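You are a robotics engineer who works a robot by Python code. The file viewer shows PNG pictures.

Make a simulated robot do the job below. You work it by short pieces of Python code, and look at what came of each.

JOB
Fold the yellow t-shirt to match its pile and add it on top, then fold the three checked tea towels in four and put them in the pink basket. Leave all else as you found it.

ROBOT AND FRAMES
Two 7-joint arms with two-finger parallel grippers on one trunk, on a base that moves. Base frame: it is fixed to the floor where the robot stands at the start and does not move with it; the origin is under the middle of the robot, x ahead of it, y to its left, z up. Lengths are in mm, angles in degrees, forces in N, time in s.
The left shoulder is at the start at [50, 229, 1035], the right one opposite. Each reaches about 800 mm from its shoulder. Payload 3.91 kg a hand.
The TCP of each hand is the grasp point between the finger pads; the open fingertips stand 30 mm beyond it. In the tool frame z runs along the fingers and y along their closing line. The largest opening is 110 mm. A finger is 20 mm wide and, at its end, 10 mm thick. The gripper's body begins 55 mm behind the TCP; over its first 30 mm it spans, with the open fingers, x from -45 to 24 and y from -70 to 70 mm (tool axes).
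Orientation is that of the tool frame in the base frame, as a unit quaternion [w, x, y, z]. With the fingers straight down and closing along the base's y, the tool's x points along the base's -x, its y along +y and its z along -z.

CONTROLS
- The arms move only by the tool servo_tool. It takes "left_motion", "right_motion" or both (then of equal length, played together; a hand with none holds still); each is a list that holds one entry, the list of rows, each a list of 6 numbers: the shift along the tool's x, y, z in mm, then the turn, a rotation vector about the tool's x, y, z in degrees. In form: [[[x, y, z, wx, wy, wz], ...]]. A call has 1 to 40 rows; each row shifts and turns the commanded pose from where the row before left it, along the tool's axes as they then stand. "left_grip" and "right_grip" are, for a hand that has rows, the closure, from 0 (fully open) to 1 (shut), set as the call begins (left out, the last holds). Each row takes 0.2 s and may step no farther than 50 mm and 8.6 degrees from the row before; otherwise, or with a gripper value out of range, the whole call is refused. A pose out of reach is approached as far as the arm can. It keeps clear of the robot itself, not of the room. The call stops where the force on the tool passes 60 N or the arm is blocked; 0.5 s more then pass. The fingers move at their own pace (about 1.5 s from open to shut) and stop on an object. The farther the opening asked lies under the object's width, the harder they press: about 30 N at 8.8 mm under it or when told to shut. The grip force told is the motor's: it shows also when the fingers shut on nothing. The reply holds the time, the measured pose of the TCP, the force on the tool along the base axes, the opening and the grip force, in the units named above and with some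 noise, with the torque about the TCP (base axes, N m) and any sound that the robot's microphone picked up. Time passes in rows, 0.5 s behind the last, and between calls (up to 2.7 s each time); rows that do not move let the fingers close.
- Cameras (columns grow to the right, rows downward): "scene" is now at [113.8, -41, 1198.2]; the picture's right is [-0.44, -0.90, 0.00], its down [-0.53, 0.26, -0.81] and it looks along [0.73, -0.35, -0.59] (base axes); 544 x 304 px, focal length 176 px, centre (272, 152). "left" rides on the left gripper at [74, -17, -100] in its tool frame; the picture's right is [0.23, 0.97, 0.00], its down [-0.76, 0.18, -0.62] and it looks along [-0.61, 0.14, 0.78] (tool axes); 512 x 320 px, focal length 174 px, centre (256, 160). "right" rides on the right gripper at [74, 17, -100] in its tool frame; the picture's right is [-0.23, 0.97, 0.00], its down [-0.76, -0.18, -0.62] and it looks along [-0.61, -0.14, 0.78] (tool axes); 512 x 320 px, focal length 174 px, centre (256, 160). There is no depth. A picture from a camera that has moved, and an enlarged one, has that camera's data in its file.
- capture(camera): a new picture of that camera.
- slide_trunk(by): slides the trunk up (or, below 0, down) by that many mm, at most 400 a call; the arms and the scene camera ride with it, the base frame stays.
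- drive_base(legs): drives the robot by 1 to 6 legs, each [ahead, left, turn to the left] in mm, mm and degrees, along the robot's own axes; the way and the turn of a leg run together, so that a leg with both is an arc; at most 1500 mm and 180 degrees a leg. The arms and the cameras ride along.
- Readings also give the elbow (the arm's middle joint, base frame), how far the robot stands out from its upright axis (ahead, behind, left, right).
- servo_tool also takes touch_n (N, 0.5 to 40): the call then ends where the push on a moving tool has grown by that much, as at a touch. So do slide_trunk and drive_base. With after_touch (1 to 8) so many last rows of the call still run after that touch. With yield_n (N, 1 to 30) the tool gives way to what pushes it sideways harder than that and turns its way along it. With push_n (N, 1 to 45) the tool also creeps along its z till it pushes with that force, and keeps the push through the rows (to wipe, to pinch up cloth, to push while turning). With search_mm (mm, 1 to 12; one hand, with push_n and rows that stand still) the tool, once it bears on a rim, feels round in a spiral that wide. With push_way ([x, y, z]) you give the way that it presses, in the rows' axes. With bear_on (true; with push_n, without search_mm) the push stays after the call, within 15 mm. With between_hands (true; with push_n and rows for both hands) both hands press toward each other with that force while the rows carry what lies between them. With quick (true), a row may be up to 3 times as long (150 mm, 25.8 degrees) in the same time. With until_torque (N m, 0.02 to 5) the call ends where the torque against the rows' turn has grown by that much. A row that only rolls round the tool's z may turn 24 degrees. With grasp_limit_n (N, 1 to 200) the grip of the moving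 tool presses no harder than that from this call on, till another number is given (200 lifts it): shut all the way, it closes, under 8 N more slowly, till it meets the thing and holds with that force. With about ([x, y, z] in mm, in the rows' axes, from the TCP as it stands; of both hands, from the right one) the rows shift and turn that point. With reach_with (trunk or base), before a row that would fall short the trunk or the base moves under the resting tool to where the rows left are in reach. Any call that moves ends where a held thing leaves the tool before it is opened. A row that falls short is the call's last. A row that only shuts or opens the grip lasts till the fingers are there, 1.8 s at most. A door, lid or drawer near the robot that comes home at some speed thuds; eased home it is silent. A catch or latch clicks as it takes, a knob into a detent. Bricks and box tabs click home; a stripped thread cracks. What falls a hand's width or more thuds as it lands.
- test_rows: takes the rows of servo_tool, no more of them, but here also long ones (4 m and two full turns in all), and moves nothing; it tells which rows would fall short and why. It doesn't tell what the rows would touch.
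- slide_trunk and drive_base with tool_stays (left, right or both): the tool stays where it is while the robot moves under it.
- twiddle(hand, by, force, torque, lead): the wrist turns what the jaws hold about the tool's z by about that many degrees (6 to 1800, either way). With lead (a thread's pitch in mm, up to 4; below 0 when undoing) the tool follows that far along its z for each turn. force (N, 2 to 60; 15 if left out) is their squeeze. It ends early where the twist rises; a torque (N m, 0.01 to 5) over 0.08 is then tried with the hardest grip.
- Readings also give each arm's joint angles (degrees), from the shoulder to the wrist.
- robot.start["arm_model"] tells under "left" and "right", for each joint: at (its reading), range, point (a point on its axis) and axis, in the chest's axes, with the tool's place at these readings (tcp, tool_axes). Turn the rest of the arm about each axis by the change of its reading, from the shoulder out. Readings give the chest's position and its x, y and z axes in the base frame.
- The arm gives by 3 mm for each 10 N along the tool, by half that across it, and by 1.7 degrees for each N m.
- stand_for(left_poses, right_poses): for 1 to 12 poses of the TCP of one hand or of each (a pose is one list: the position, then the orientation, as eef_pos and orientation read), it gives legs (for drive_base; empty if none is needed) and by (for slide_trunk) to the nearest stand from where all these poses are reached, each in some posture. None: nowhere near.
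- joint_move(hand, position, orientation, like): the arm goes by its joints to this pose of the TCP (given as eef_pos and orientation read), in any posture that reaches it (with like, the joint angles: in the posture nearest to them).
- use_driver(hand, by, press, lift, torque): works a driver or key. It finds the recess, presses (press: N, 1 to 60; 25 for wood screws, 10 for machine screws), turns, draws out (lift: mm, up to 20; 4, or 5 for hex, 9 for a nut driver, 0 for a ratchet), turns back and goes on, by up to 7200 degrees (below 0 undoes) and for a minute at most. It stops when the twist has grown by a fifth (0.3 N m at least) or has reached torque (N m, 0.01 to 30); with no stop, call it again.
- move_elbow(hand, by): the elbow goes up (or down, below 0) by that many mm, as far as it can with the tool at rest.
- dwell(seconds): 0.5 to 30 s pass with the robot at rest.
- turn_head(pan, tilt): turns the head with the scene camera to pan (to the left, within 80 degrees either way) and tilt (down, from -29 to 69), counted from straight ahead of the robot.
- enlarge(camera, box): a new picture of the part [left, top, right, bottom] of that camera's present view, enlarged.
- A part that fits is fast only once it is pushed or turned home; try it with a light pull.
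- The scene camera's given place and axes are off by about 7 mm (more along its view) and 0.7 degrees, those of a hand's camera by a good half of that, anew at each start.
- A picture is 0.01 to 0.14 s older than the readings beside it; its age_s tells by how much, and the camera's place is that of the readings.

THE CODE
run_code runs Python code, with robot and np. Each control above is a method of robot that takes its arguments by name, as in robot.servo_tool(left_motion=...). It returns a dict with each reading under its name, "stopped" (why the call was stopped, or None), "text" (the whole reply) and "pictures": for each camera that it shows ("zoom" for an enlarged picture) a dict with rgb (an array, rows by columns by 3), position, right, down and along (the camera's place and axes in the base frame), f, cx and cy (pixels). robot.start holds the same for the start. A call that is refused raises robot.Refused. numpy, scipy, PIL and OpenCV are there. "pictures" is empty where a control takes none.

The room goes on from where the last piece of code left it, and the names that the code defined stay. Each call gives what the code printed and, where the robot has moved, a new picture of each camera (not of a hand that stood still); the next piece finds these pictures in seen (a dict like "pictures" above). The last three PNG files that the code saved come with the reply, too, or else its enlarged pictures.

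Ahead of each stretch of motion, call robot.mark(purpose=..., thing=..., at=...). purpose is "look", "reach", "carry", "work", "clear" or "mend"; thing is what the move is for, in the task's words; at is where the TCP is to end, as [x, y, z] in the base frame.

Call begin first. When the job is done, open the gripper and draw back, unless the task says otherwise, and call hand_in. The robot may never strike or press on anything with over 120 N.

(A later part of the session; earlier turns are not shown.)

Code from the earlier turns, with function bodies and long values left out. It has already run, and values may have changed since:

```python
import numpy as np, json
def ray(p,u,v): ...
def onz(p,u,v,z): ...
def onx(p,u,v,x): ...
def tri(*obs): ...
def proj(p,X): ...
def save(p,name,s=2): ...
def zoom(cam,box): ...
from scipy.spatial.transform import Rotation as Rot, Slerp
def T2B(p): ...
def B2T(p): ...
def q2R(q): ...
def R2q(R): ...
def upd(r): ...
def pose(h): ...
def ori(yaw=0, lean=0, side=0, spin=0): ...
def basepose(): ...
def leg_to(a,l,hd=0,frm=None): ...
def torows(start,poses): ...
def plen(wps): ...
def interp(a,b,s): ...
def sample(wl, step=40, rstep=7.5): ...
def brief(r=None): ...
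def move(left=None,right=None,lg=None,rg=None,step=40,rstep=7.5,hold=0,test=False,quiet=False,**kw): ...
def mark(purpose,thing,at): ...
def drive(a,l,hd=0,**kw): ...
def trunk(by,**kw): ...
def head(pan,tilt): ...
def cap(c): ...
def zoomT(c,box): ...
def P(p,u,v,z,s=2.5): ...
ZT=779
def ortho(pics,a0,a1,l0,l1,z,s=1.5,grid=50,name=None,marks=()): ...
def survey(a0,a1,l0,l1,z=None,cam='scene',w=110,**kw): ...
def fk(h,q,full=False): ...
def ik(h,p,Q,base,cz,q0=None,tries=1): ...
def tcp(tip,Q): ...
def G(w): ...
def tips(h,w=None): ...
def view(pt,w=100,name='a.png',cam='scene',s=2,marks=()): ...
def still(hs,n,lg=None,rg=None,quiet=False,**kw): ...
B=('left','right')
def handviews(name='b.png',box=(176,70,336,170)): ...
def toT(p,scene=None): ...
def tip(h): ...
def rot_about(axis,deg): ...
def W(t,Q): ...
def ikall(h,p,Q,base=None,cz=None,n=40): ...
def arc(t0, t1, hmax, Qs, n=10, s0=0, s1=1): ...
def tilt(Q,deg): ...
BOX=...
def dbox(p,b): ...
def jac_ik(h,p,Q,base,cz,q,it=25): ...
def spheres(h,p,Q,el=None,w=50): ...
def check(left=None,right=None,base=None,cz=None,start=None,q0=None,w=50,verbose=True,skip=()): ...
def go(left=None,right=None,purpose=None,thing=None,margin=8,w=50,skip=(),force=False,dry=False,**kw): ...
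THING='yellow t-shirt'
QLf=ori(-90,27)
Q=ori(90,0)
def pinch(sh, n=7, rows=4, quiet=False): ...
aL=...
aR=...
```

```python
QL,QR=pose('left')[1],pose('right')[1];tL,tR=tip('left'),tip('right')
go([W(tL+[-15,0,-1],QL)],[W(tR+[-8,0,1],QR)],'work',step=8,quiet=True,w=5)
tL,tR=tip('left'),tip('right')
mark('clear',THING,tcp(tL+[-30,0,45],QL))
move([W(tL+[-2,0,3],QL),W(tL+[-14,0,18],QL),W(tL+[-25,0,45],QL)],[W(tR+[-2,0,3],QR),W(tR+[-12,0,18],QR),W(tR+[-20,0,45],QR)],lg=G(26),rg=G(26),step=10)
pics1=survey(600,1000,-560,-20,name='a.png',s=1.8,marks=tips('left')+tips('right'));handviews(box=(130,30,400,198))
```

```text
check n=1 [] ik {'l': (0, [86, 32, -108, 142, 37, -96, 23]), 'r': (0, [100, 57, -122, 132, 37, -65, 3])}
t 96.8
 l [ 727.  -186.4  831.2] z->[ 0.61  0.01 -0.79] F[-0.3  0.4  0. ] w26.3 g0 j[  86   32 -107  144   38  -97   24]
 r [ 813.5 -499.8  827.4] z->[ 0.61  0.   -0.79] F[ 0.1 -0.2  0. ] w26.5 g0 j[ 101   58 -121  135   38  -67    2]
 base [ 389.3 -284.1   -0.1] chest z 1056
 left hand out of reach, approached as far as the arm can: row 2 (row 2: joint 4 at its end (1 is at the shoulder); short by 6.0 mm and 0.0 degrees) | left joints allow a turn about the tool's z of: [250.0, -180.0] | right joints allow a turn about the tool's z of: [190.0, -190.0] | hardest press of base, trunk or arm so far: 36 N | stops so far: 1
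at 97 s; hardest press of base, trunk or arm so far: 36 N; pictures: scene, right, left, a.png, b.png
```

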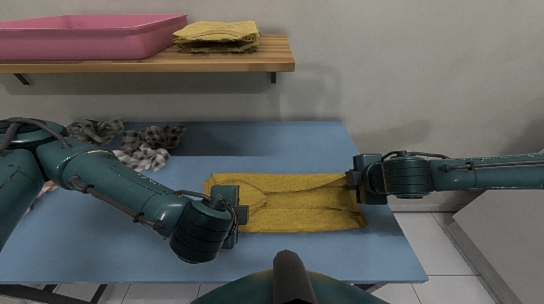

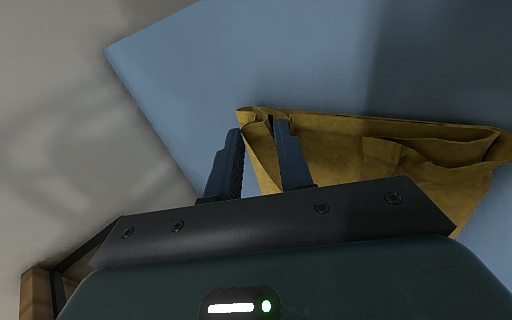

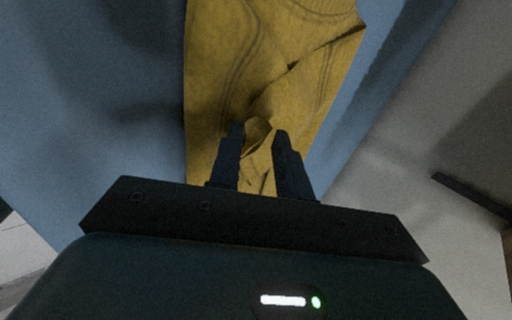

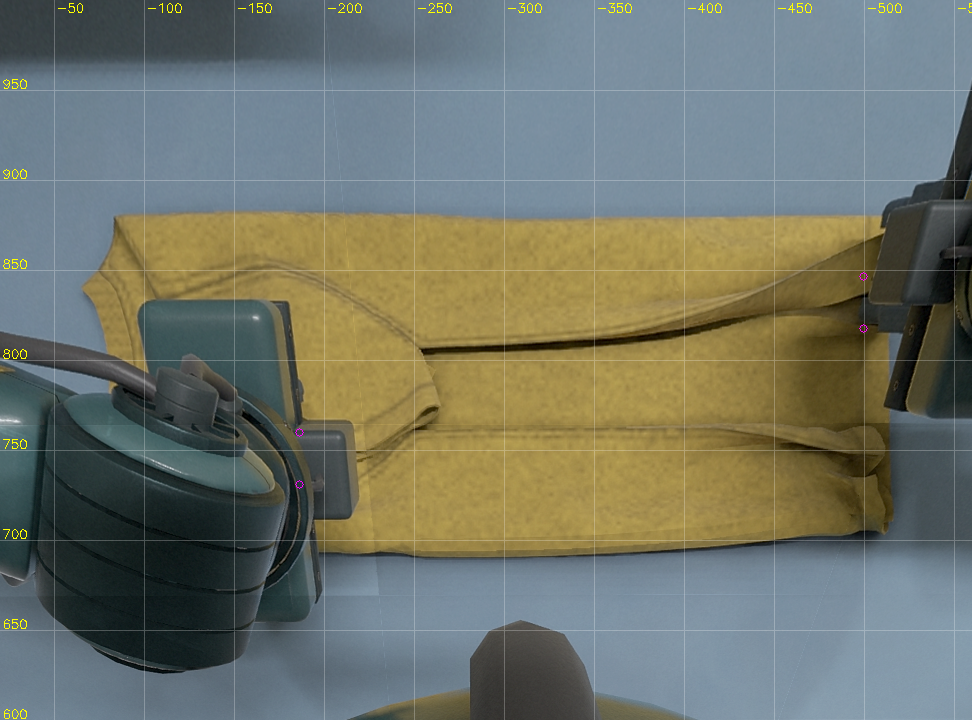

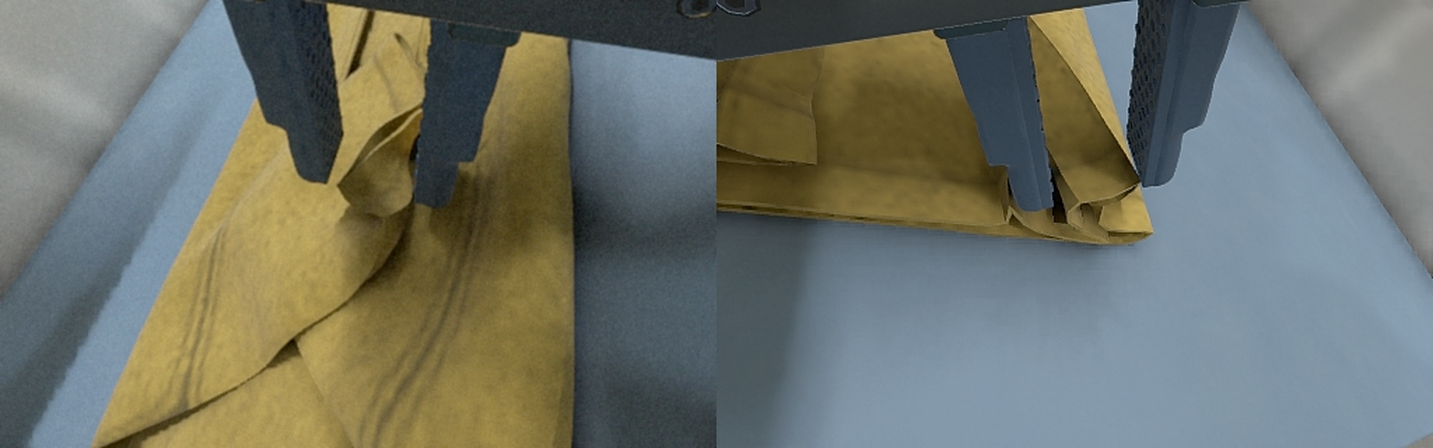

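```python
aL=[W([738,-186,807],tilt(ori(-90,0),-15)),W([690,-186,806],ori(-90,0)),W([700,-90,870],ori(-90,0))]
aR=[W([828,-500,822],tilt(Q,-22)),W([825,-505,840],tilt(Q,-8)),W([810,-530,870],Q)]
go(aL,aR,'clear',step=25,w=30)
pics1=survey(600,1000,-560,-20,name='a.png',s=2,marks=tips('left')+tips('right'))
z=zoomT('right',[150,75,400,200]);save((255*(np.asarray(z['rgb'])/255.)**0.7),'b.png',2)
```

```text
check n=11 [] ik {'l': (0, [95, 59, -87, 136, 97, -93, -12]), 'r': (0, [115, 55, -114, 112, 102, -82, -37])}
t 99.3
 l [700.7 -89.7 900.1] z->[-0. -0. -1.] F[-0.2  0.  -0.4] w26.3 g0 j[ 95  59 -87 136  97 -93 -13]
 r [ 809.3 -528.8  900.2] z->[ 0.  0. -1.] F[ 0.2 -0.2  0.1] w26.5 g0 j[ 115   55 -114  113  102  -82  -36]
 base [ 389.3 -284.1   -0.1] chest z 1056
 left joints allow a turn about the tool's z of: [160.0, -180.0] | right joints allow a turn about the tool's z of: [210.0, -130.0] | hardest press of base, trunk or arm so far: 36 N | stops so far: 1
at 99 s; hardest press of base, trunk or arm so far: 36 N; pictures: scene, right, left, a.png, b.png
```

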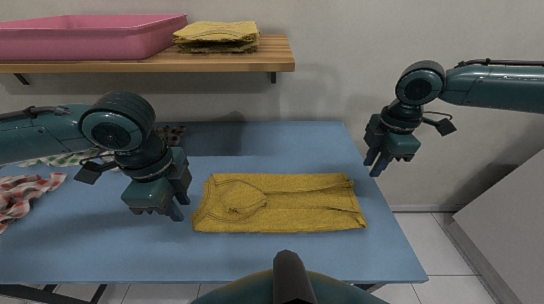

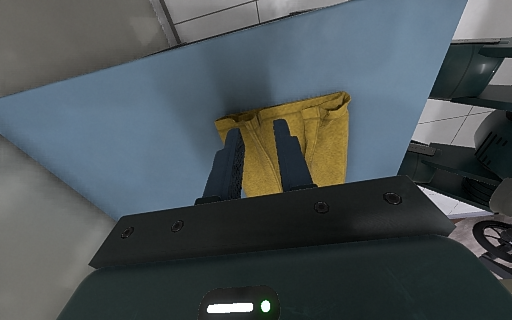

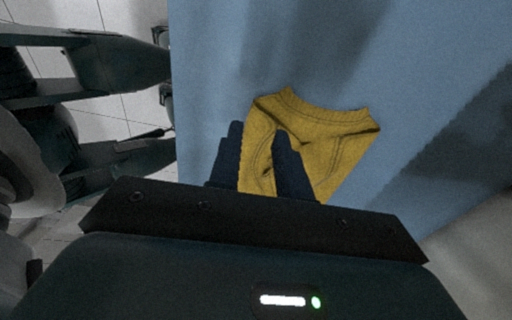

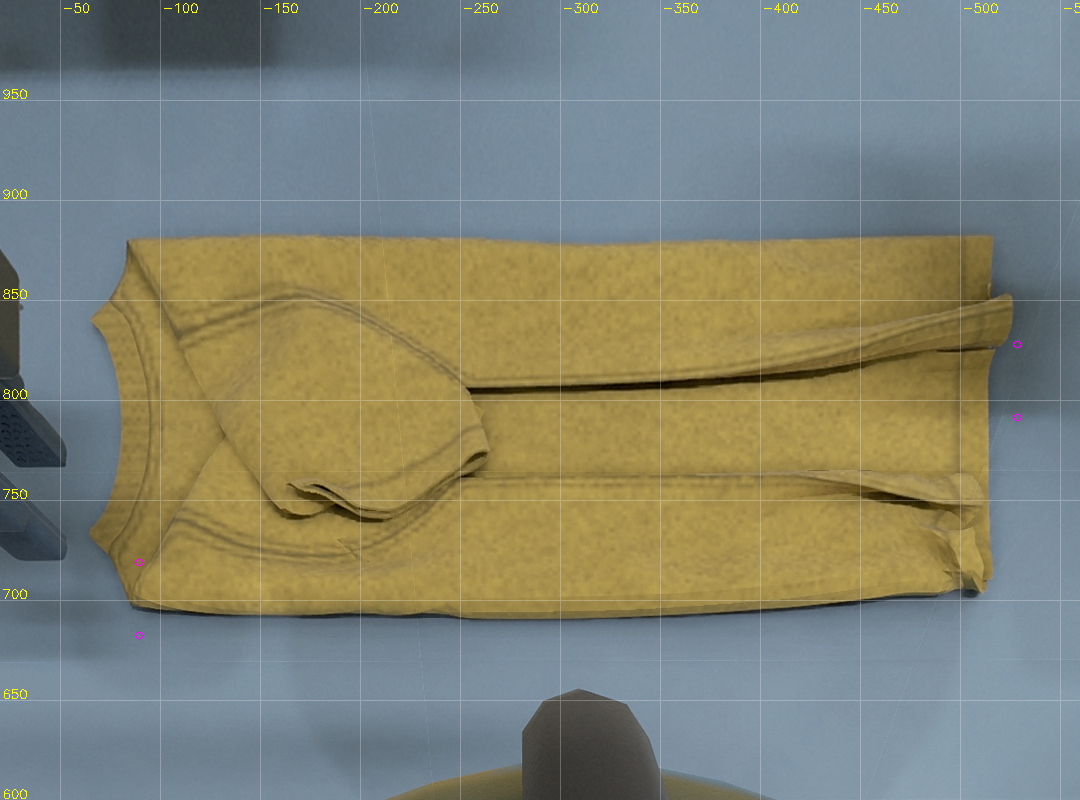

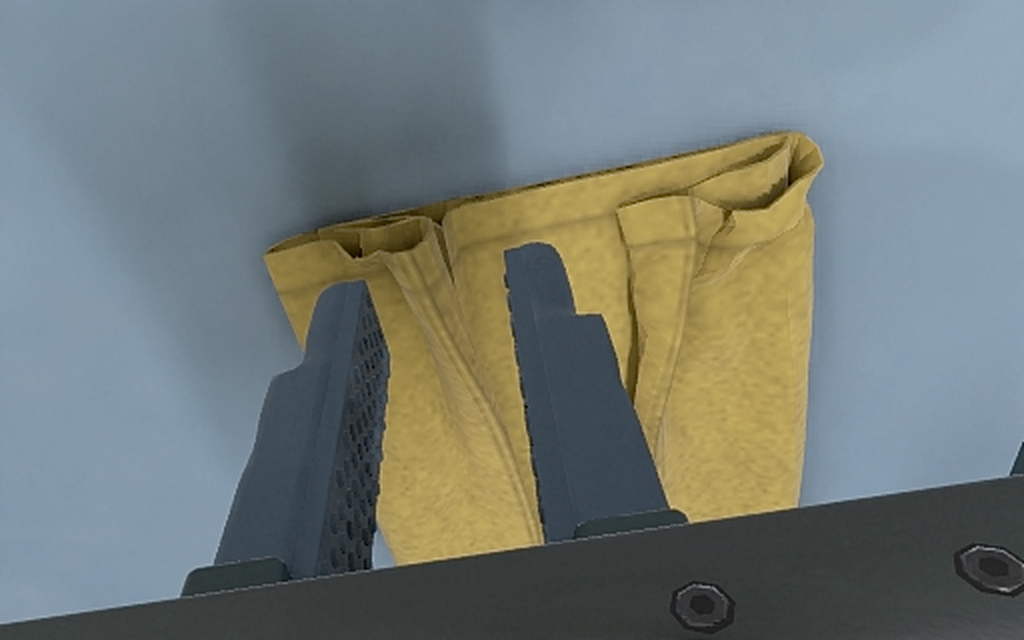

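```python
def rz(d): return Rot.from_euler('z',d,degrees=True).as_matrix()
def rigid(c0,c1,ang,t0,Q0,n=12):
    out=[]
    for s in np.linspace(0,1,n+1)[1:]:
        Rr=rz(ang*s);c=np.array(c0,float)*(1-s)+np.array(c1,float)*s
        out.append(W(c+Rr@(np.array(t0,float)-c0),Rr@Q0))
    return out
c0=np.array([787,-290,0.]);c1=np.array([800,-335,0.])
for QL0,QR0 in((ori(-90,-8),ori(90,-25)),(ori(-90,-8),ori(-90,25))):
    tL0=np.array([787,-145,790.]);tR0=np.array([787,-445,785.])
    aL=[W(tL0+[0,0,30],QL0),W(tL0,QL0)]+rigid(c0,c1,90,tL0,QL0);aR=[W(tR0+[0,0,30],QR0),W(tR0,QR0)]+rigid(c0,c1,90,tR0,QR0)
    print(go(aL,aR,dry=True,w=90,step=45,rstep=8.5))
```

```text
check n=19 [] ik {'l': (0, [81, 7, -91, 112, 88, -89, 105]), 'r': (0, [102, 15, -120, 89, 76, -57, -99])}
True
 check n=40 [(33, ('arms', '', ''), 39)] ik {'l': (0, [81, 7, -91, 112, 88, -89, 105]), 'r': (190, [114, 14, -147, 101, 10, -16, -172])}
  right hand would fall short: row 20, 21, 22, 23, 24, 25, 26, 27, 28, 29, 30, 31, 32, 33 (row 20: joint 7 at its end (1 is at the shoulder); short by 5.0 mm and 7.0 degrees; another posture of the arm reaches the last pose; with reach_with the robot looks for a place from which the rows are in reach)
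False
at 99 s; hardest press of base, trunk or arm so far: 36 N; pictures: scene
```

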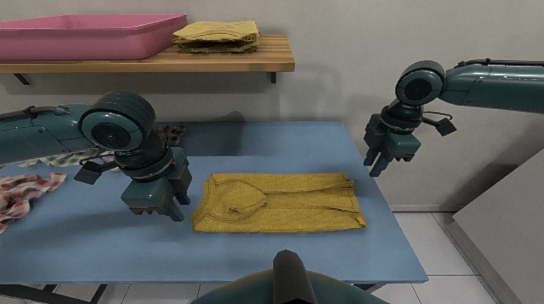

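```python
QL0,QR0=ori(-90,-8),ori(90,-25)
go(right=[W([880,-503,812],Q),W([876,-503,795],Q),W([812,-503,795],Q)],purpose='work',step=22,quiet=True,w=26)
go([W([770,-140,835],QL0),W([787,-140,799],QL0)],[W([800,-480,825],ori(90,-12)),W([787,-445,797],QR0)],'reach',step=25,lg=G(90),rg=G(90),w=90,quiet=True,hold=2)
still(B,7,push_n=4)
pics1=survey(600,1000,-560,-20,name='a.png',s=2,marks=tips('left')+tips('right'))
```

```text
check n=8 [] ik {'r': (0, [106, 49, -118, 112, 94, -72, -31])}
 check n=6 [] ik {'l': (0, [88, 37, -96, 113, 84, -92, -13]), 'r': (0, [107, 22, -121, 109, 94, -87, -8])}
t 105.5
 l [ 787.4 -142.8  817.3] z->[ 0.    0.14 -0.99] F[-1.2 -0.8  3.5] w89.7 g0 j[ 88  38 -97 113  83 -91 -13]
 r [ 787.1 -436.9  815.7] z->[ 0.01 -0.42 -0.91] F[-0.1  0.3  0.7] w89.4 g0 j[ 106   22 -121  109   93  -86   -8]
 base [ 389.3 -284.1   -0.1] chest z 1055
 left joints allow a turn about the tool's z of: [160.0, -190.0] | right joints allow a turn about the tool's z of: [180.0, -160.0] | hardest press of base, trunk or arm so far: 36 N | stops so far: 1
at 105 s; hardest press of base, trunk or arm so far: 36 N; pictures: scene, right, left, a.png
```

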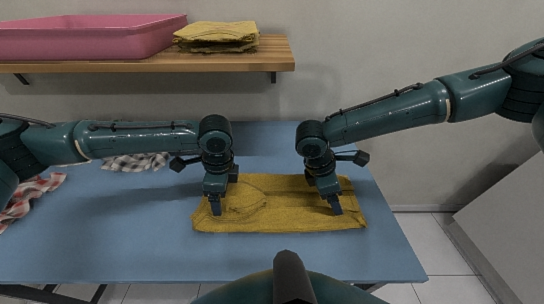

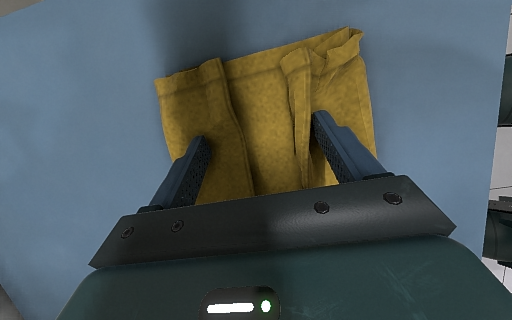

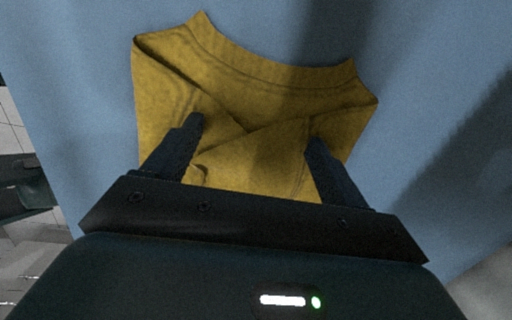

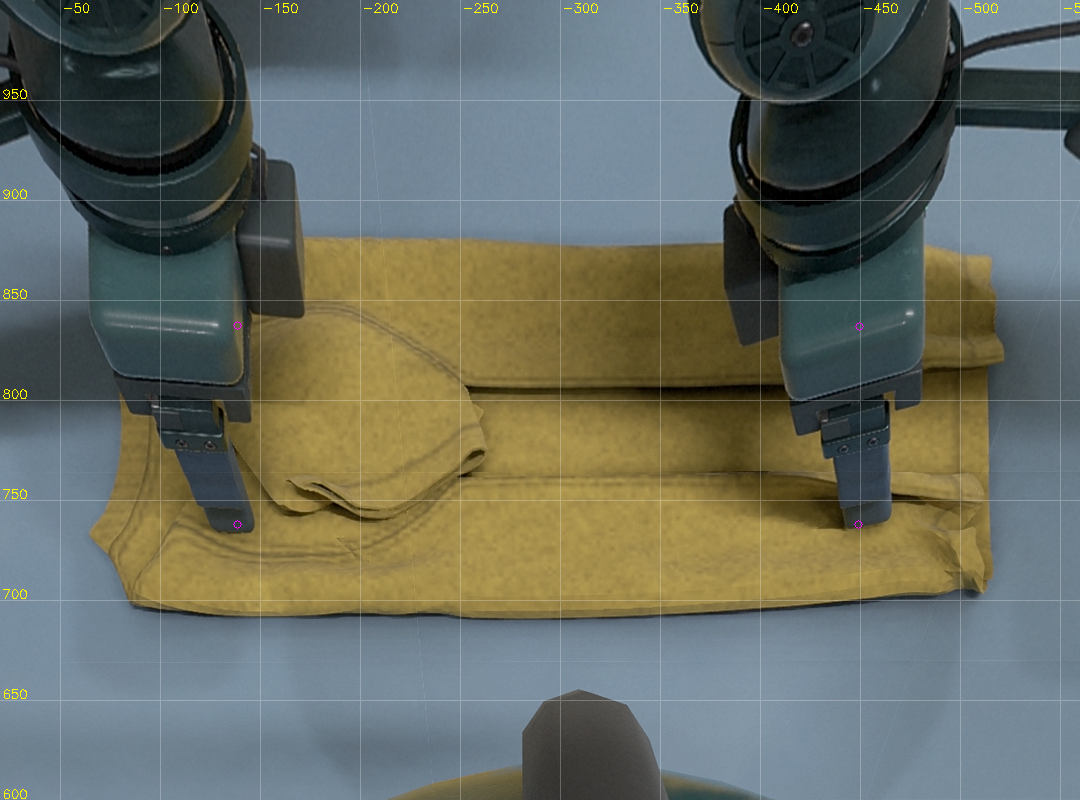

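```python
still(B,4,push_n=4)
tL0,tR0=tip('left'),tip('right');QL0,QR0=pose('left')[1],pose('right')[1]
aL=rigid(c0,c1,90,tL0,QL0);aR=rigid(c0,c1,90,tR0,QR0)
go(aL[:6],aR[:6],'work',w=90,step=16,rstep=5,push_n=4)
pics1=survey(560,1060,-600,-20,name='a.png',s=1.6,marks=tips('left')+tips('right'))
```

```text
t 106.4
 l [ 787.3 -142.8  817.2] z->[ 0.    0.14 -0.99] F[-0.9 -1.1  4. ] w89.7 g0 j[ 88  38 -97 113  83 -91 -13]
 r [ 787.  -437.8  813.4] z->[ 0.   -0.42 -0.91] F[0.  1.2 2.6] w89.4 g0 j[ 106   22 -122  109   93  -86   -8]
 base [ 389.3 -284.1   -0.1] chest z 1055
 left joints allow a turn about the tool's z of: [160.0, -190.0] | right joints allow a turn about the tool's z of: [180.0, -160.0] | hardest press of base, trunk or arm so far: 36 N | stops so far: 1
 check n=7 [] ik {'l': (0, [84, 28, -94, 124, 88, -92, 51]), 'r': (0, [105, 20, -123, 97, 79, -74, -56])}
t 108.9
 l [ 689.8 -207.1  817.1] z->[-0.1   0.1  -0.99] F[1.  1.5 4.5] w89.4 g0 j[ 83  29 -93 124  87 -93  51]
 r [ 897.2 -416.2  813.9] z->[ 0.3  -0.29 -0.91] F[-0.5 -0.4  1.2] w89.4 g1 j[ 104   20 -121   97   78  -75  -57]
 base [ 389.3 -284.1   -0.1] chest z 1055
 left joints allow a turn about the tool's z of: [220.0, -120.0] | right joints allow a turn about the tool's z of: [250.0, -110.0] | hardest press of base, trunk or arm so far: 36 N | stops so far: 1
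at 109 s; hardest press of base, trunk or arm so far: 36 N; pictures: scene, right, left, a.png
```

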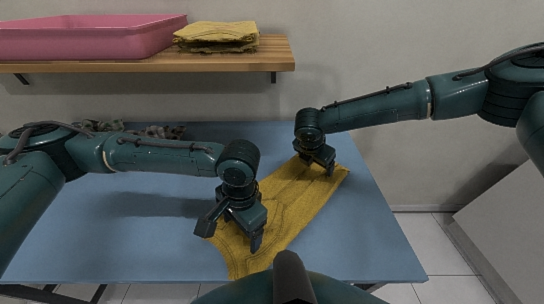

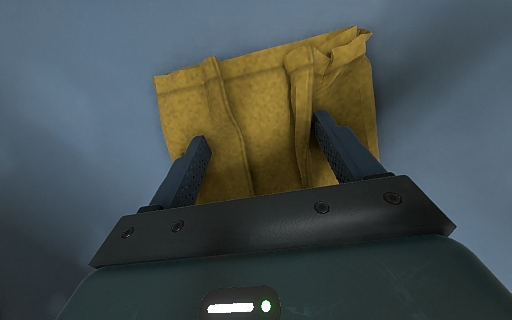

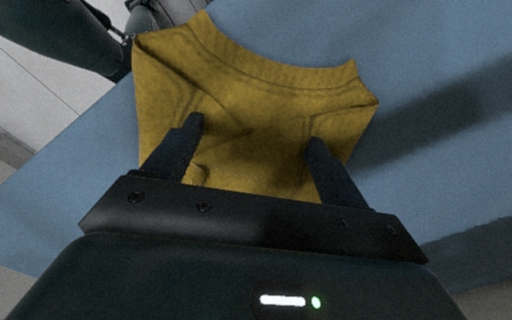

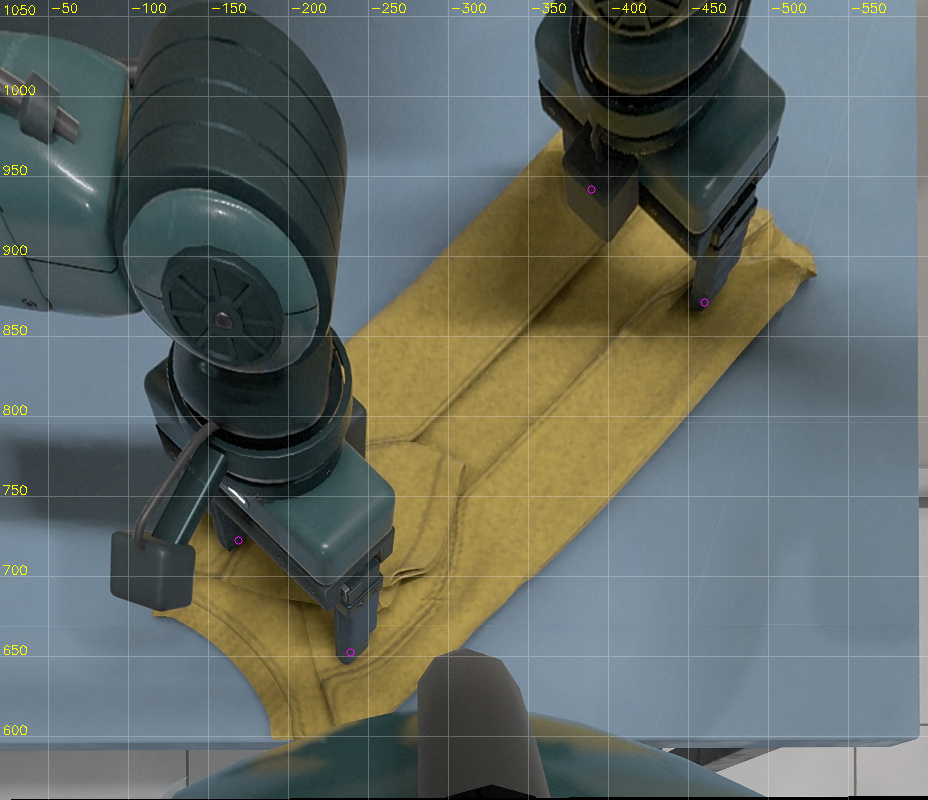

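```python
go(aL[6:],aR[6:],'work',w=90,step=16,rstep=5,push_n=4)
tL,tR=tip('left'),tip('right');QL,QR=pose('left')[1],pose('right')[1]
QLh=ori(-90,22);QRh=ori(90,15)
go([W(tL+[0,0,30],QL),W([740,-270,840],ori(-45,10)),W([850,-262,822],QLh)],[W(tR+[0,0,22],QR),W([915,-420,815],ori(135,-8)),W([900,-430,815],QRh)],'reach',w=60,lg=G(42),rg=G(42),rstep=8.4)
pics1=survey(540,1100,-560,-100,name='a.png',s=1.7,marks=tips('left')+tips('right'))
```

```text
check n=7 [(34, ('r', 'wrist', 'shelf'), 6)] ik {'l': (0, [79, 6, -91, 113, 87, -90, 107]), 'r': (0, [101, 16, -118, 87, 76, -58, -101])}
t 111.5
 l [ 652.6 -335.5  817.5] z->[-0.14  0.   -0.99] F[-0.1  1.7  4.2] w89.4 g0 j[ 78   6 -90 113  86 -91 107]
 r [ 948.  -336.   813.2] z->[ 0.42  0.   -0.91] F[-0.2 -1.   2.3] w89.4 g0 j[ 100   16 -117   87   75  -59 -101]
 base [ 389.3 -284.1   -0.1] chest z 1055
 left joints allow a turn about the tool's z of: [270.0, -70.0] | right joints allow a turn about the tool's z of: [320.0, -70.0] | hardest press of base, trunk or arm so far: 36 N | stops so far: 1
 check n=16 [(1, ('l', 'wrist', 'shelf'), 15), (5, ('r', 'wrist', 'shelf'), 3), (30, ('l', 'forearm', 'shelf'), 15)] ik {'l': (0, [79, 31, -82, 98, 90, -74, -25]), 'r': (0, [99, 39, -108, 89, 108, -67, -45])}
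Traceback (most recent call last):
  File "code42", line 5, in <module>
    go([W(tL+[0,0,30],QL),W([740,-270,840],ori(-45,10)),W([850,-262,822],QLh)],[W(tR+[0,0,22],QR),W([915,-420,815],ori(135,-8)),W([900,-430,815],QRh)],'reach',w=60,lg=G(42),rg=G(42),rstep=8.4)
    ~~^^^^^^^^^^^^^^^^^^^^^^^^^^^^^^^^^^^^^^^^^^^^^^^^^^^^^^^^^^^^^^^^^^^^^^^^^^^^^^^^^^^^^^^^^^^^^^^^^^^^^^^^^^^^^^^^^^^^^^^^^^^^^^^^^^^^^^^^^^^^^^^^^^^^^^^^^^^^^^^^^^^^^^^^^^^^^^^^^^^^^^^^^^
  File "code31", line 65, in go
    if not(ok or force): raise RuntimeError('not moved: clearance %.0f'%m)
                         ^^^^^^^^^^^^^^^^^^^^^^^^^^^^^^^^^^^^^^^^^^^^^^^^^
RuntimeError: not moved: clearance 1
at 112 s; hardest press of base, trunk or arm so far: 36 N; pictures: scene, right, left
```

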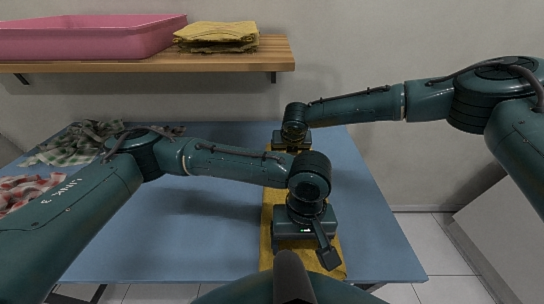

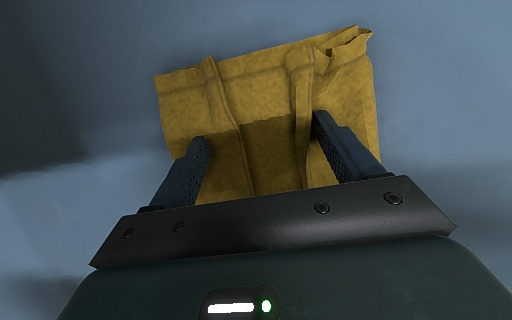

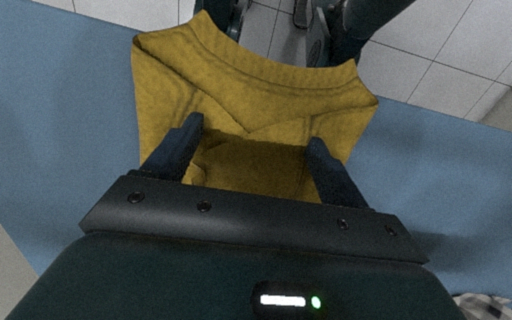

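```python
QLh=ori(-90,30);QRh=ori(90,18)
go([W(tL+[0,0,30],QL),W([740,-270,830],ori(-45,15)),W([850,-262,812],QLh)],[W(tR+[-3,0,22],ori(180,-33)),W([925,-425,808],ori(140,-12)),W([915,-430,810],QRh)],'reach',w=60,lg=G(42),rg=G(42),rstep=8.4)
pics1=survey(540,1100,-560,-100,name='a.png',s=1.7,marks=tips('left')+tips('right'))
```

```text
check n=17 [(16, ('r', 'wrist', 'shelf'), 5), (22, ('l', 'wrist', 'shelf'), 16), (27, ('arms', '', ''), 0)] ik {'l': (0, [77, 35, -83, 99, 94, -65, -30]), 'r': (0, [96, 38, -106, 85, 110, -66, -49])}
t 118.0
 l [ 850.1 -245.8  836.5] z->[ 0.   -0.5  -0.87] F[ 1.3 -0.5  0.9] w41.9 g0 j[ 77  36 -82 100  94 -65 -30]
 r [ 915.7 -438.9  837.4] z->[ 0.    0.31 -0.95] F[ 0.1 -0.2  0.2] w41.9 g0 j[  96   38 -106   85  110  -66  -49]
 base [ 389.3 -284.1   -0.1] chest z 1054
 left joints allow a turn about the tool's z of: [140.0, -200.0] | right joints allow a turn about the tool's z of: [240.0, -120.0] | hardest press of base, trunk or arm so far: 36 N | stops so far: 1
at 118 s; hardest press of base, trunk or arm so far: 36 N; pictures: scene, right, left, a.png
```

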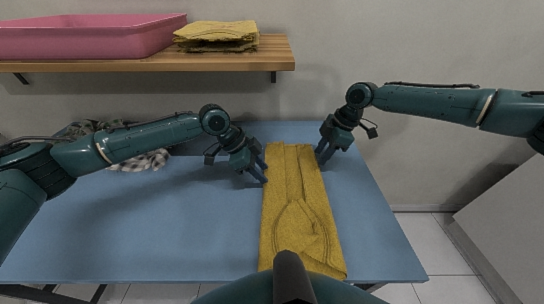

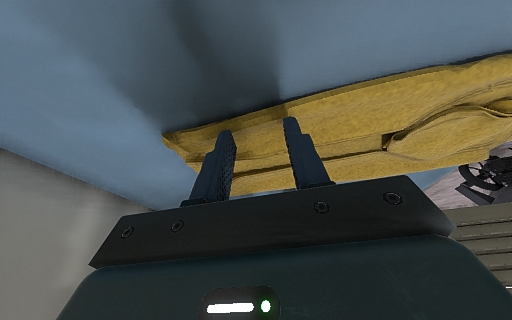

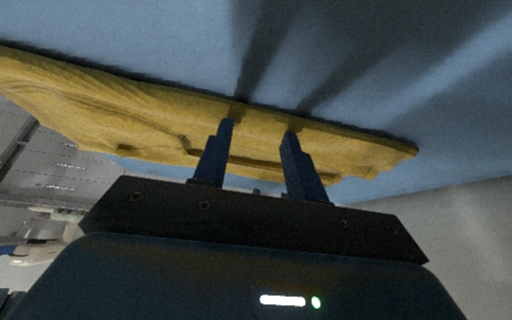

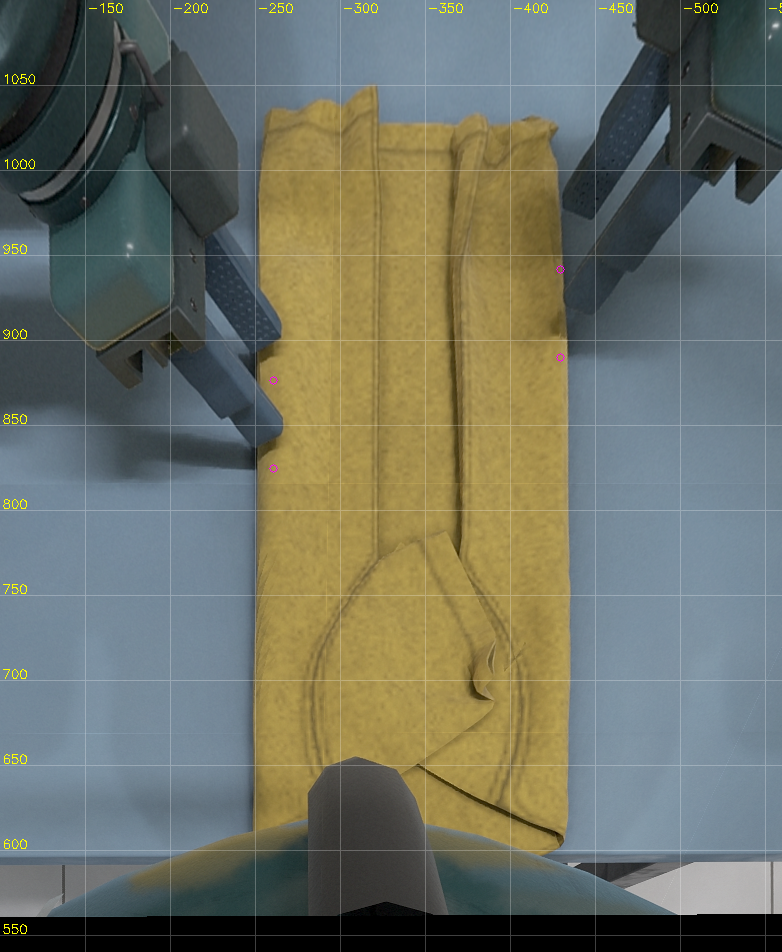

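```python
go([W([980,-272,806],QLh),W([996,-279,798],QLh)],[W([990,-410,808],QRh),W([996,-402,795],QRh)],'reach',step=30,w=42,quiet=True)
still(B,3,push_n=7,quiet=True)
pinch(dict(left=[-15,0,0],right=[-15,0,0]),rows=3)
handviews();print(tip('left'),tip('right'));view([1000,-340,790],w=110);
```

```text
check n=6 [(5, ('l', 'wrist', 'brk'), 5), (18, ('l', 'wrist', 'shelf'), 0), (27, ('l', 'forearm', 'shelf'), 2), (27, ('l', 'neck', 'brk'), 5)] ik {'l': (0, [79, 12, -79, 49, 102, -72, -58]), 'r': (0, [91, 22, -103, 54, 114, -71, -62])}
Traceback (most recent call last):
  File "code44", line 2, in <module>
    go([W([980,-272,806],QLh),W([996,-279,798],QLh)],[W([990,-410,808],QRh),W([996,-402,795],QRh)],'reach',step=30,w=42,quiet=True)
    ~~^^^^^^^^^^^^^^^^^^^^^^^^^^^^^^^^^^^^^^^^^^^^^^^^^^^^^^^^^^^^^^^^^^^^^^^^^^^^^^^^^^^^^^^^^^^^^^^^^^^^^^^^^^^^^^^^^^^^^^^^^^^^^
  File "code31", line 65, in go
    if not(ok or force): raise RuntimeError('not moved: clearance %.0f'%m)
                         ^^^^^^^^^^^^^^^^^^^^^^^^^^^^^^^^^^^^^^^^^^^^^^^^^
RuntimeError: not moved: clearance 5
at 118 s; hardest press of base, trunk or arm so far: 36 N; pictures: scene
```

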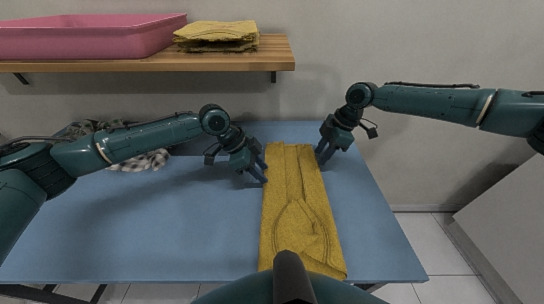

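```python
z=view([1200,-280,1040],w=92,name='a.png');f=cap('scene')
print(onx(f,273,83,1195),onx(f,270,72,1195),onx(f,277,72,1195),onx(f,23,85,1195))
save((255*(np.asarray(cap('right')['rgb'])/255.)**0.6),'b.png',2);save((255*(np.asarray(cap('left')['rgb'])/255.)**0.6),'c.png',2)
```

```text
[1195.         -281.0839827   950.43377267] [1195.         -269.90601158  991.27409344] [1195.         -296.01845576  991.20143964] [1195.          703.37649268  945.1001248 ]
at 118 s; hardest press of base, trunk or arm so far: 36 N; pictures: a.png, b.png, c.png
```

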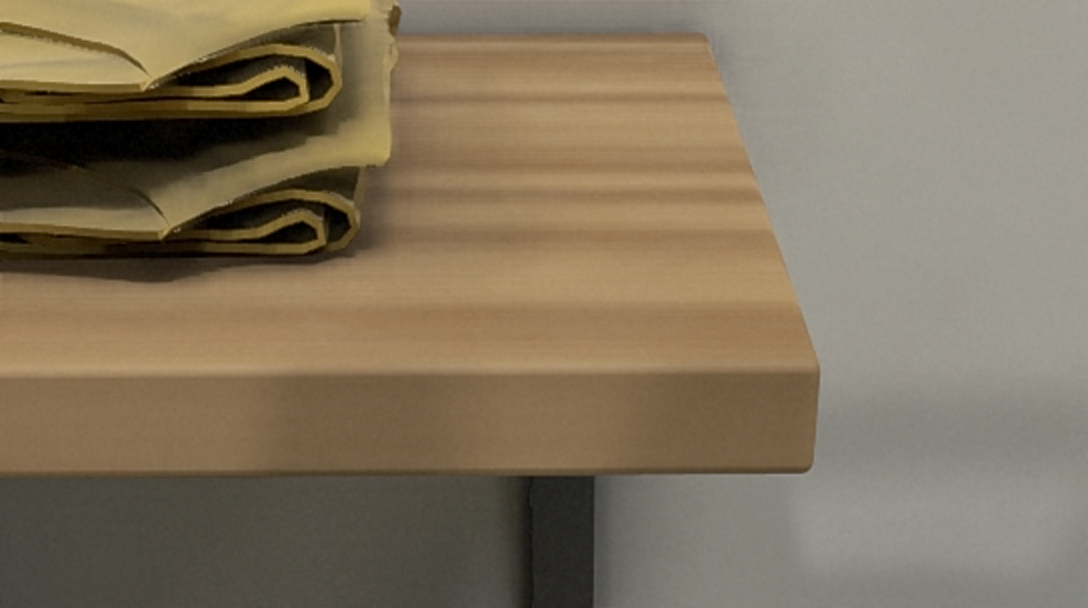

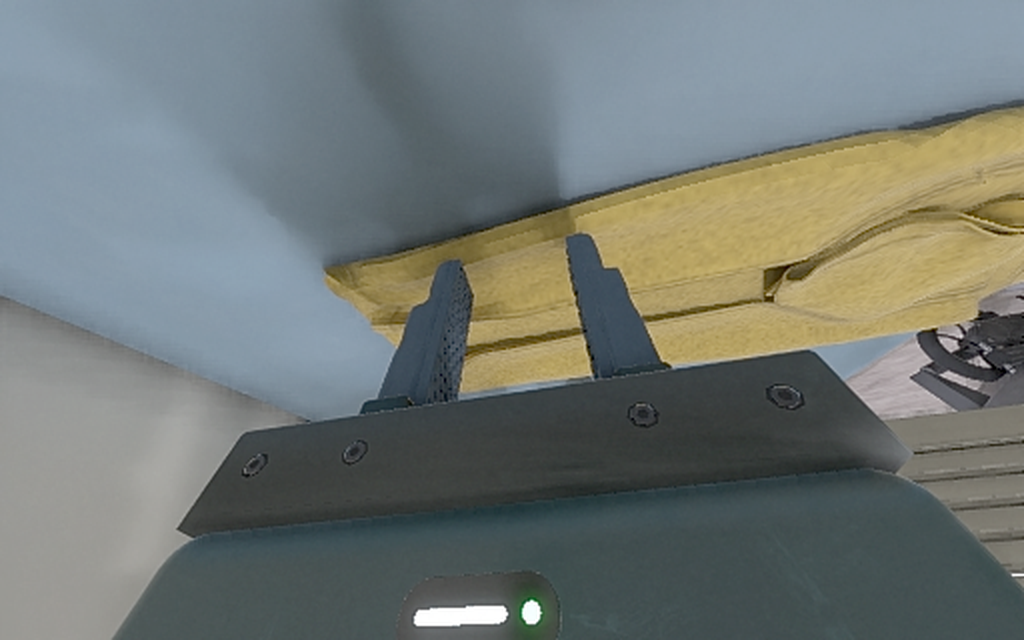

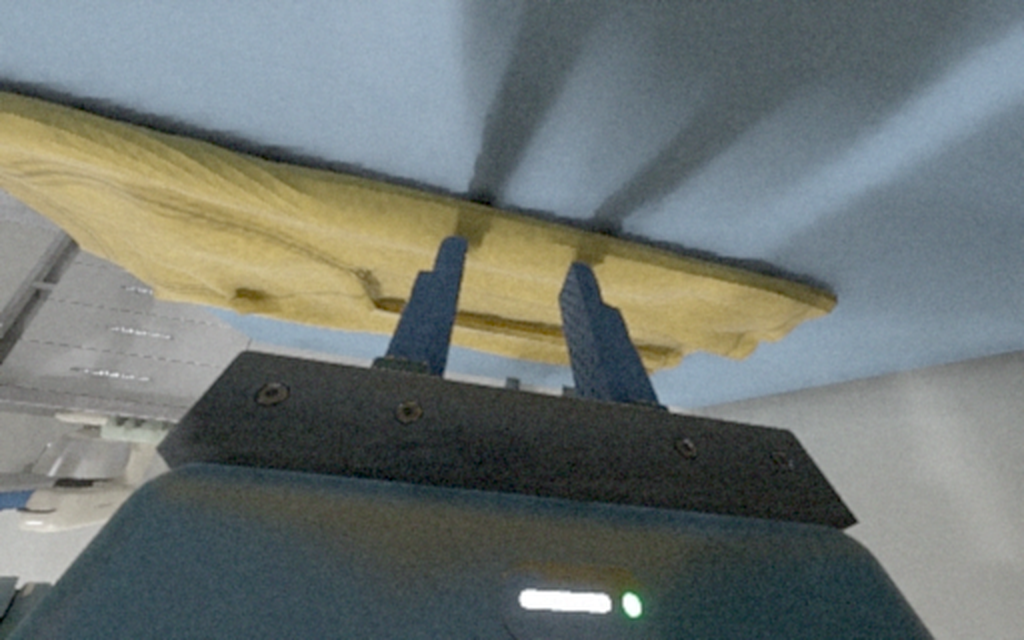

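```python
BOX['brk']=([930,-298,1055],[1210,-268,1090]);BOX['brk2']=([1170,-298,940],[1210,-268,1090])
go([W([980,-272,806],QLh),W([996,-279,798],QLh)],[W([990,-410,808],QRh),W([996,-402,795],QRh)],'reach',step=30,w=42,quiet=True)
still(B,3,push_n=7,quiet=True)
pinch(dict(left=[-15,0,0],right=[-15,0,0]),rows=3)
handviews();print(tip('left'),tip('right'));view([1000,-340,790],w=110);
```

```text
check n=6 [(18, ('l', 'wrist', 'shelf'), 0), (27, ('l', 'forearm', 'shelf'), 2)] ik {'l': (0, [79, 12, -79, 49, 102, -72, -58]), 'r': (0, [91, 22, -103, 54, 114, -71, -62])}
t 123.1
 l [ 981.2 -270.8  817.8] z->[ 0.   -0.5  -0.86] F[ 2.6 -0.3  7.6] w6.1 g11 j[ 77  14 -78  55  99 -70 -55]
 r [ 980.6 -404.6  811.1] z->[ 0.01  0.31 -0.95] F[ 2.1 -0.4  7.6] w7.2 g10 j[  90   24 -103   60  112  -68  -59]
 base [ 389.3 -284.1   -0.1] chest z 1056
 left joints allow a turn about the tool's z of: [110.0, -230.0] | right joints allow a turn about the tool's z of: [250.0, -110.0] | hardest press of base, trunk or arm so far: 36 N | stops so far: 1
[ 981.30884917 -285.93034812  791.8785647 ] [ 980.87662343 -395.26173387  782.59001544]
at 123 s; hardest press of base, trunk or arm so far: 36 N; pictures: scene, right, left, b.png, a.png
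```

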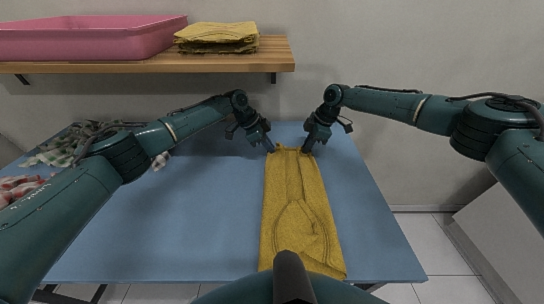

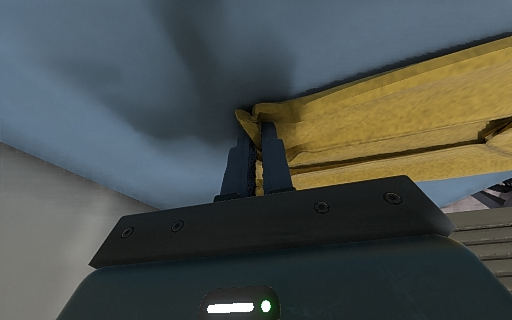

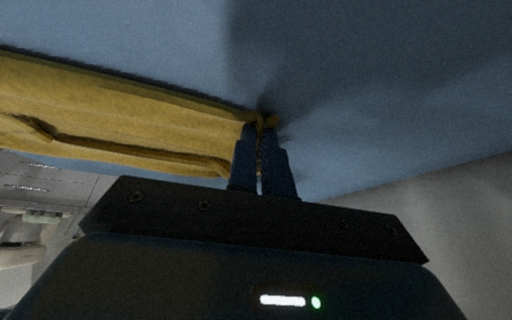

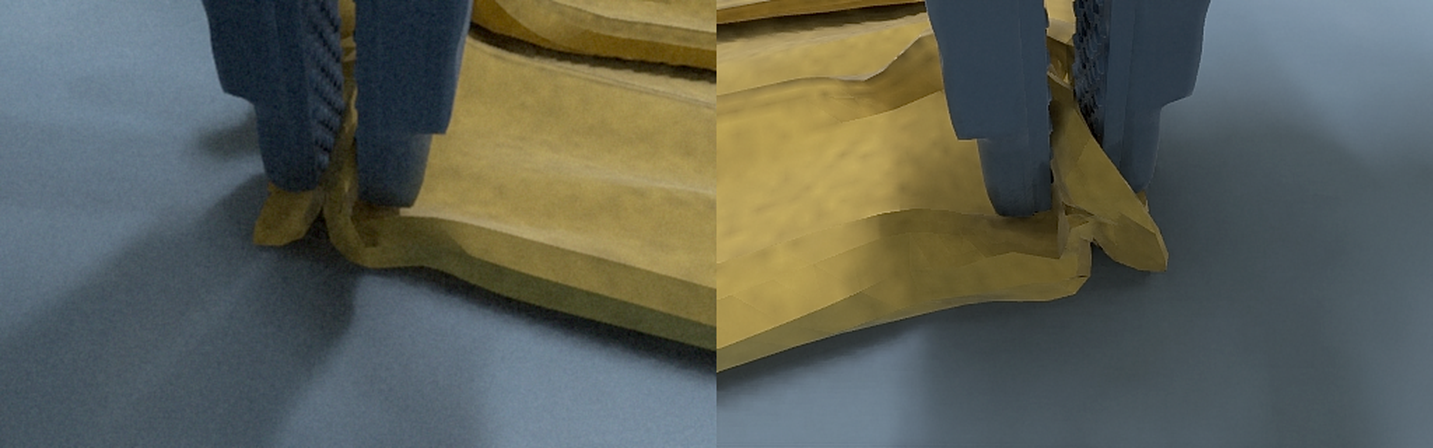

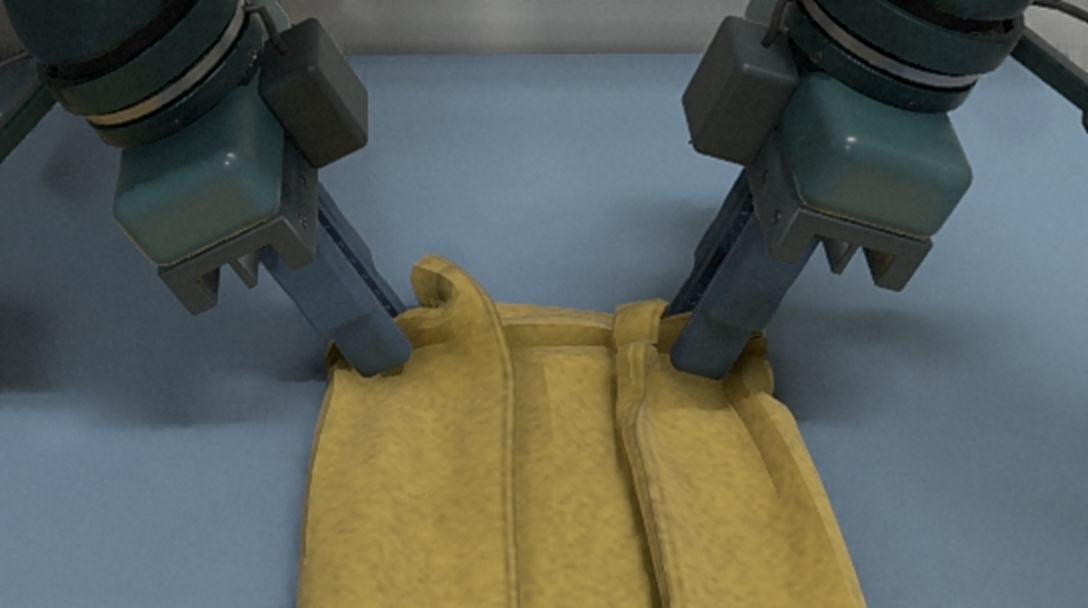

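```python
_sp=spheres
def spheres(h,p,Q,el=None,w=50):
    return _sp(h,p,Q,el,w)+[('block',p+Q@np.array([-42.,0,-98]),28)]
tL,tR=tip('left'),tip('right');QL,QR=pose('left')[1],pose('right')[1]
def both(d,tl): return W(tL+d,tilt(QL,tl)),W(tR+d,tilt(QR,tl))
P_=[both(np.array(d,float),tl) for d,tl in(([-20,0,22],-14),([-55,0,60],-32),([-115,0,122],-42))]
go([p[0] for p in P_],[p[1] for p in P_],'work',step=25,w=8,quiet=True)
drive(281,-284,0)
view([760,-340,820],w=160);handviews(box=(100,10,420,210))
```

```text
check n=9 [(13, ('l', 'wrist', 'shelf'), 3), (27, ('l', 'forearm', 'shelf'), 2)] ik {'l': (0, [83, 38, -83, 124, 49, -61, -8]), 'r': (0, [110, 52, -111, 131, 53, -54, -2])}
t 127.1
 l [ 741.2 -269.4  929.6] z->[ 0.58 -0.5  -0.64] F[ 1.5 -0.1  1. ] w4.3 g30 j[ 82  39 -82 124  49 -61 -10]
 r [ 739.3 -403.1  921.7] z->[ 0.64  0.31 -0.71] F[ 0.2 -0.2  0.1] w6.1 g6 j[ 107   51 -109  130   53  -55   -3]
 base [ 278.3 -283.8   -0.1] chest z 1056
 hardest press of base, trunk or arm so far: 36 N | stops so far: 1
at 127 s; hardest press of base, trunk or arm so far: 36 N; pictures: scene, right, left, a.png, b.png
```

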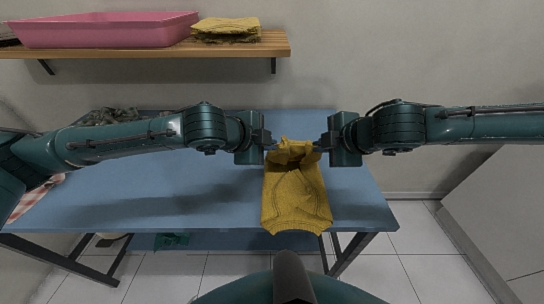

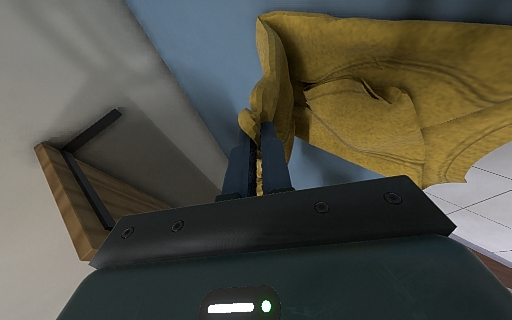

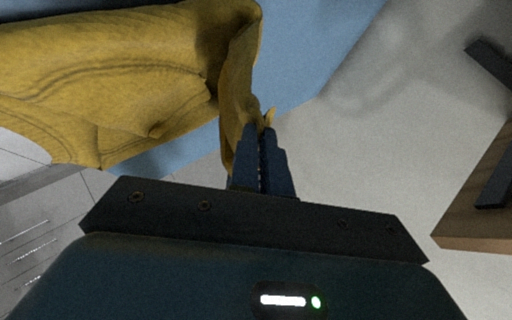

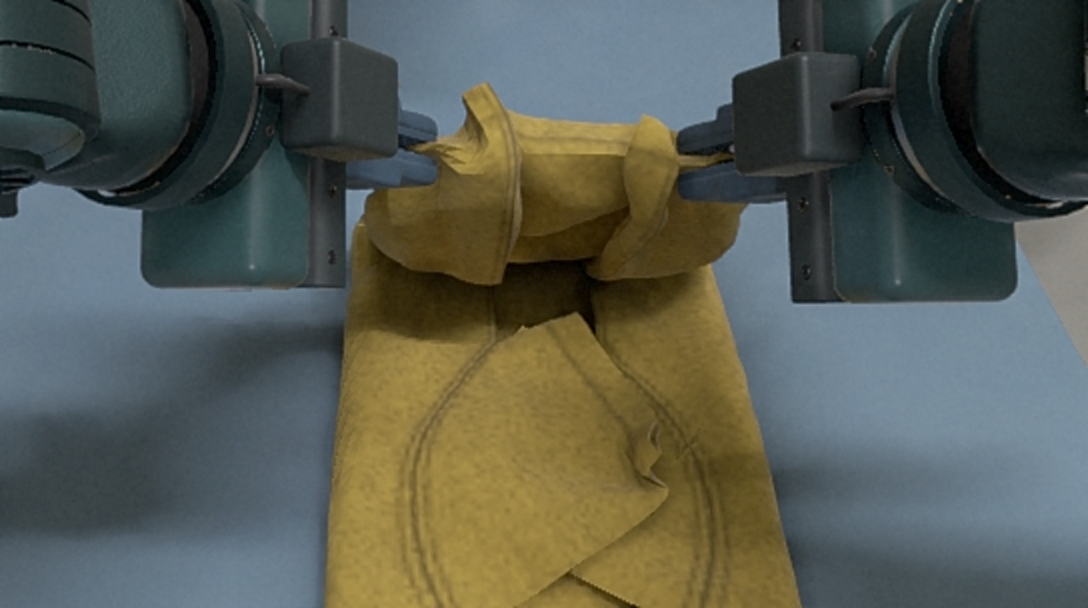

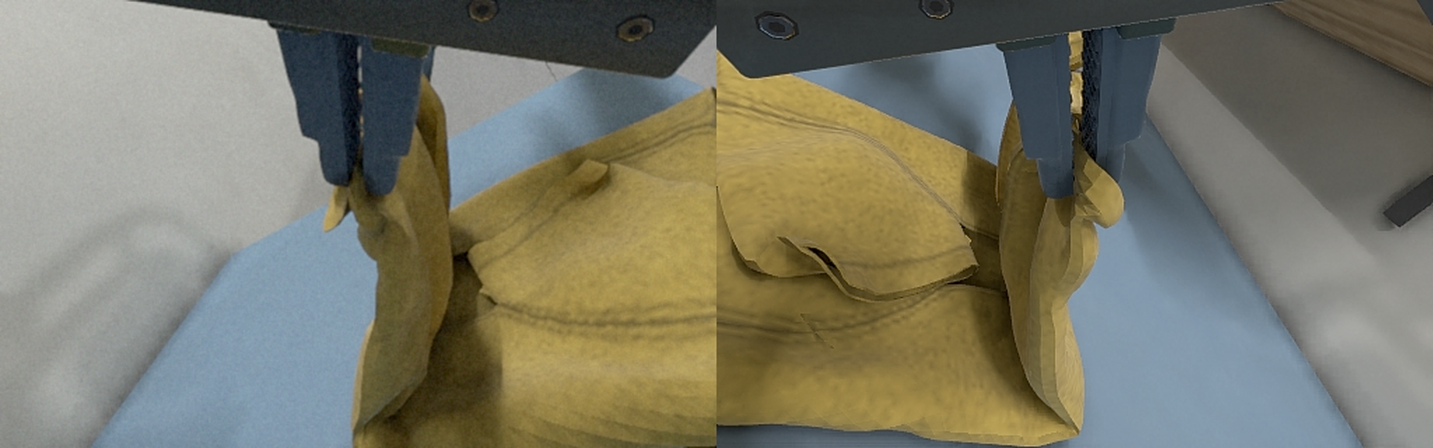

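```python
pics1=survey(500,1000,-520,-160,name='a.png',s=1.8,marks=tips('left')+tips('right'))
ortho([cap('right')],500,1000,-520,-160,ZT+4,name='c.png',s=1.8,marks=tips('right'));ortho([cap('left')],500,1000,-520,-160,ZT+8,name='b.png',s=1.8,marks=tips('left'));print(tip('left'),tip('right'))
```

```text
[ 758.49904146 -284.54627488  910.2926099 ] [ 758.40620545 -393.81369847  900.50010959]
at 127 s; hardest press of base, trunk or arm so far: 36 N; pictures: a.png, c.png, b.png
```

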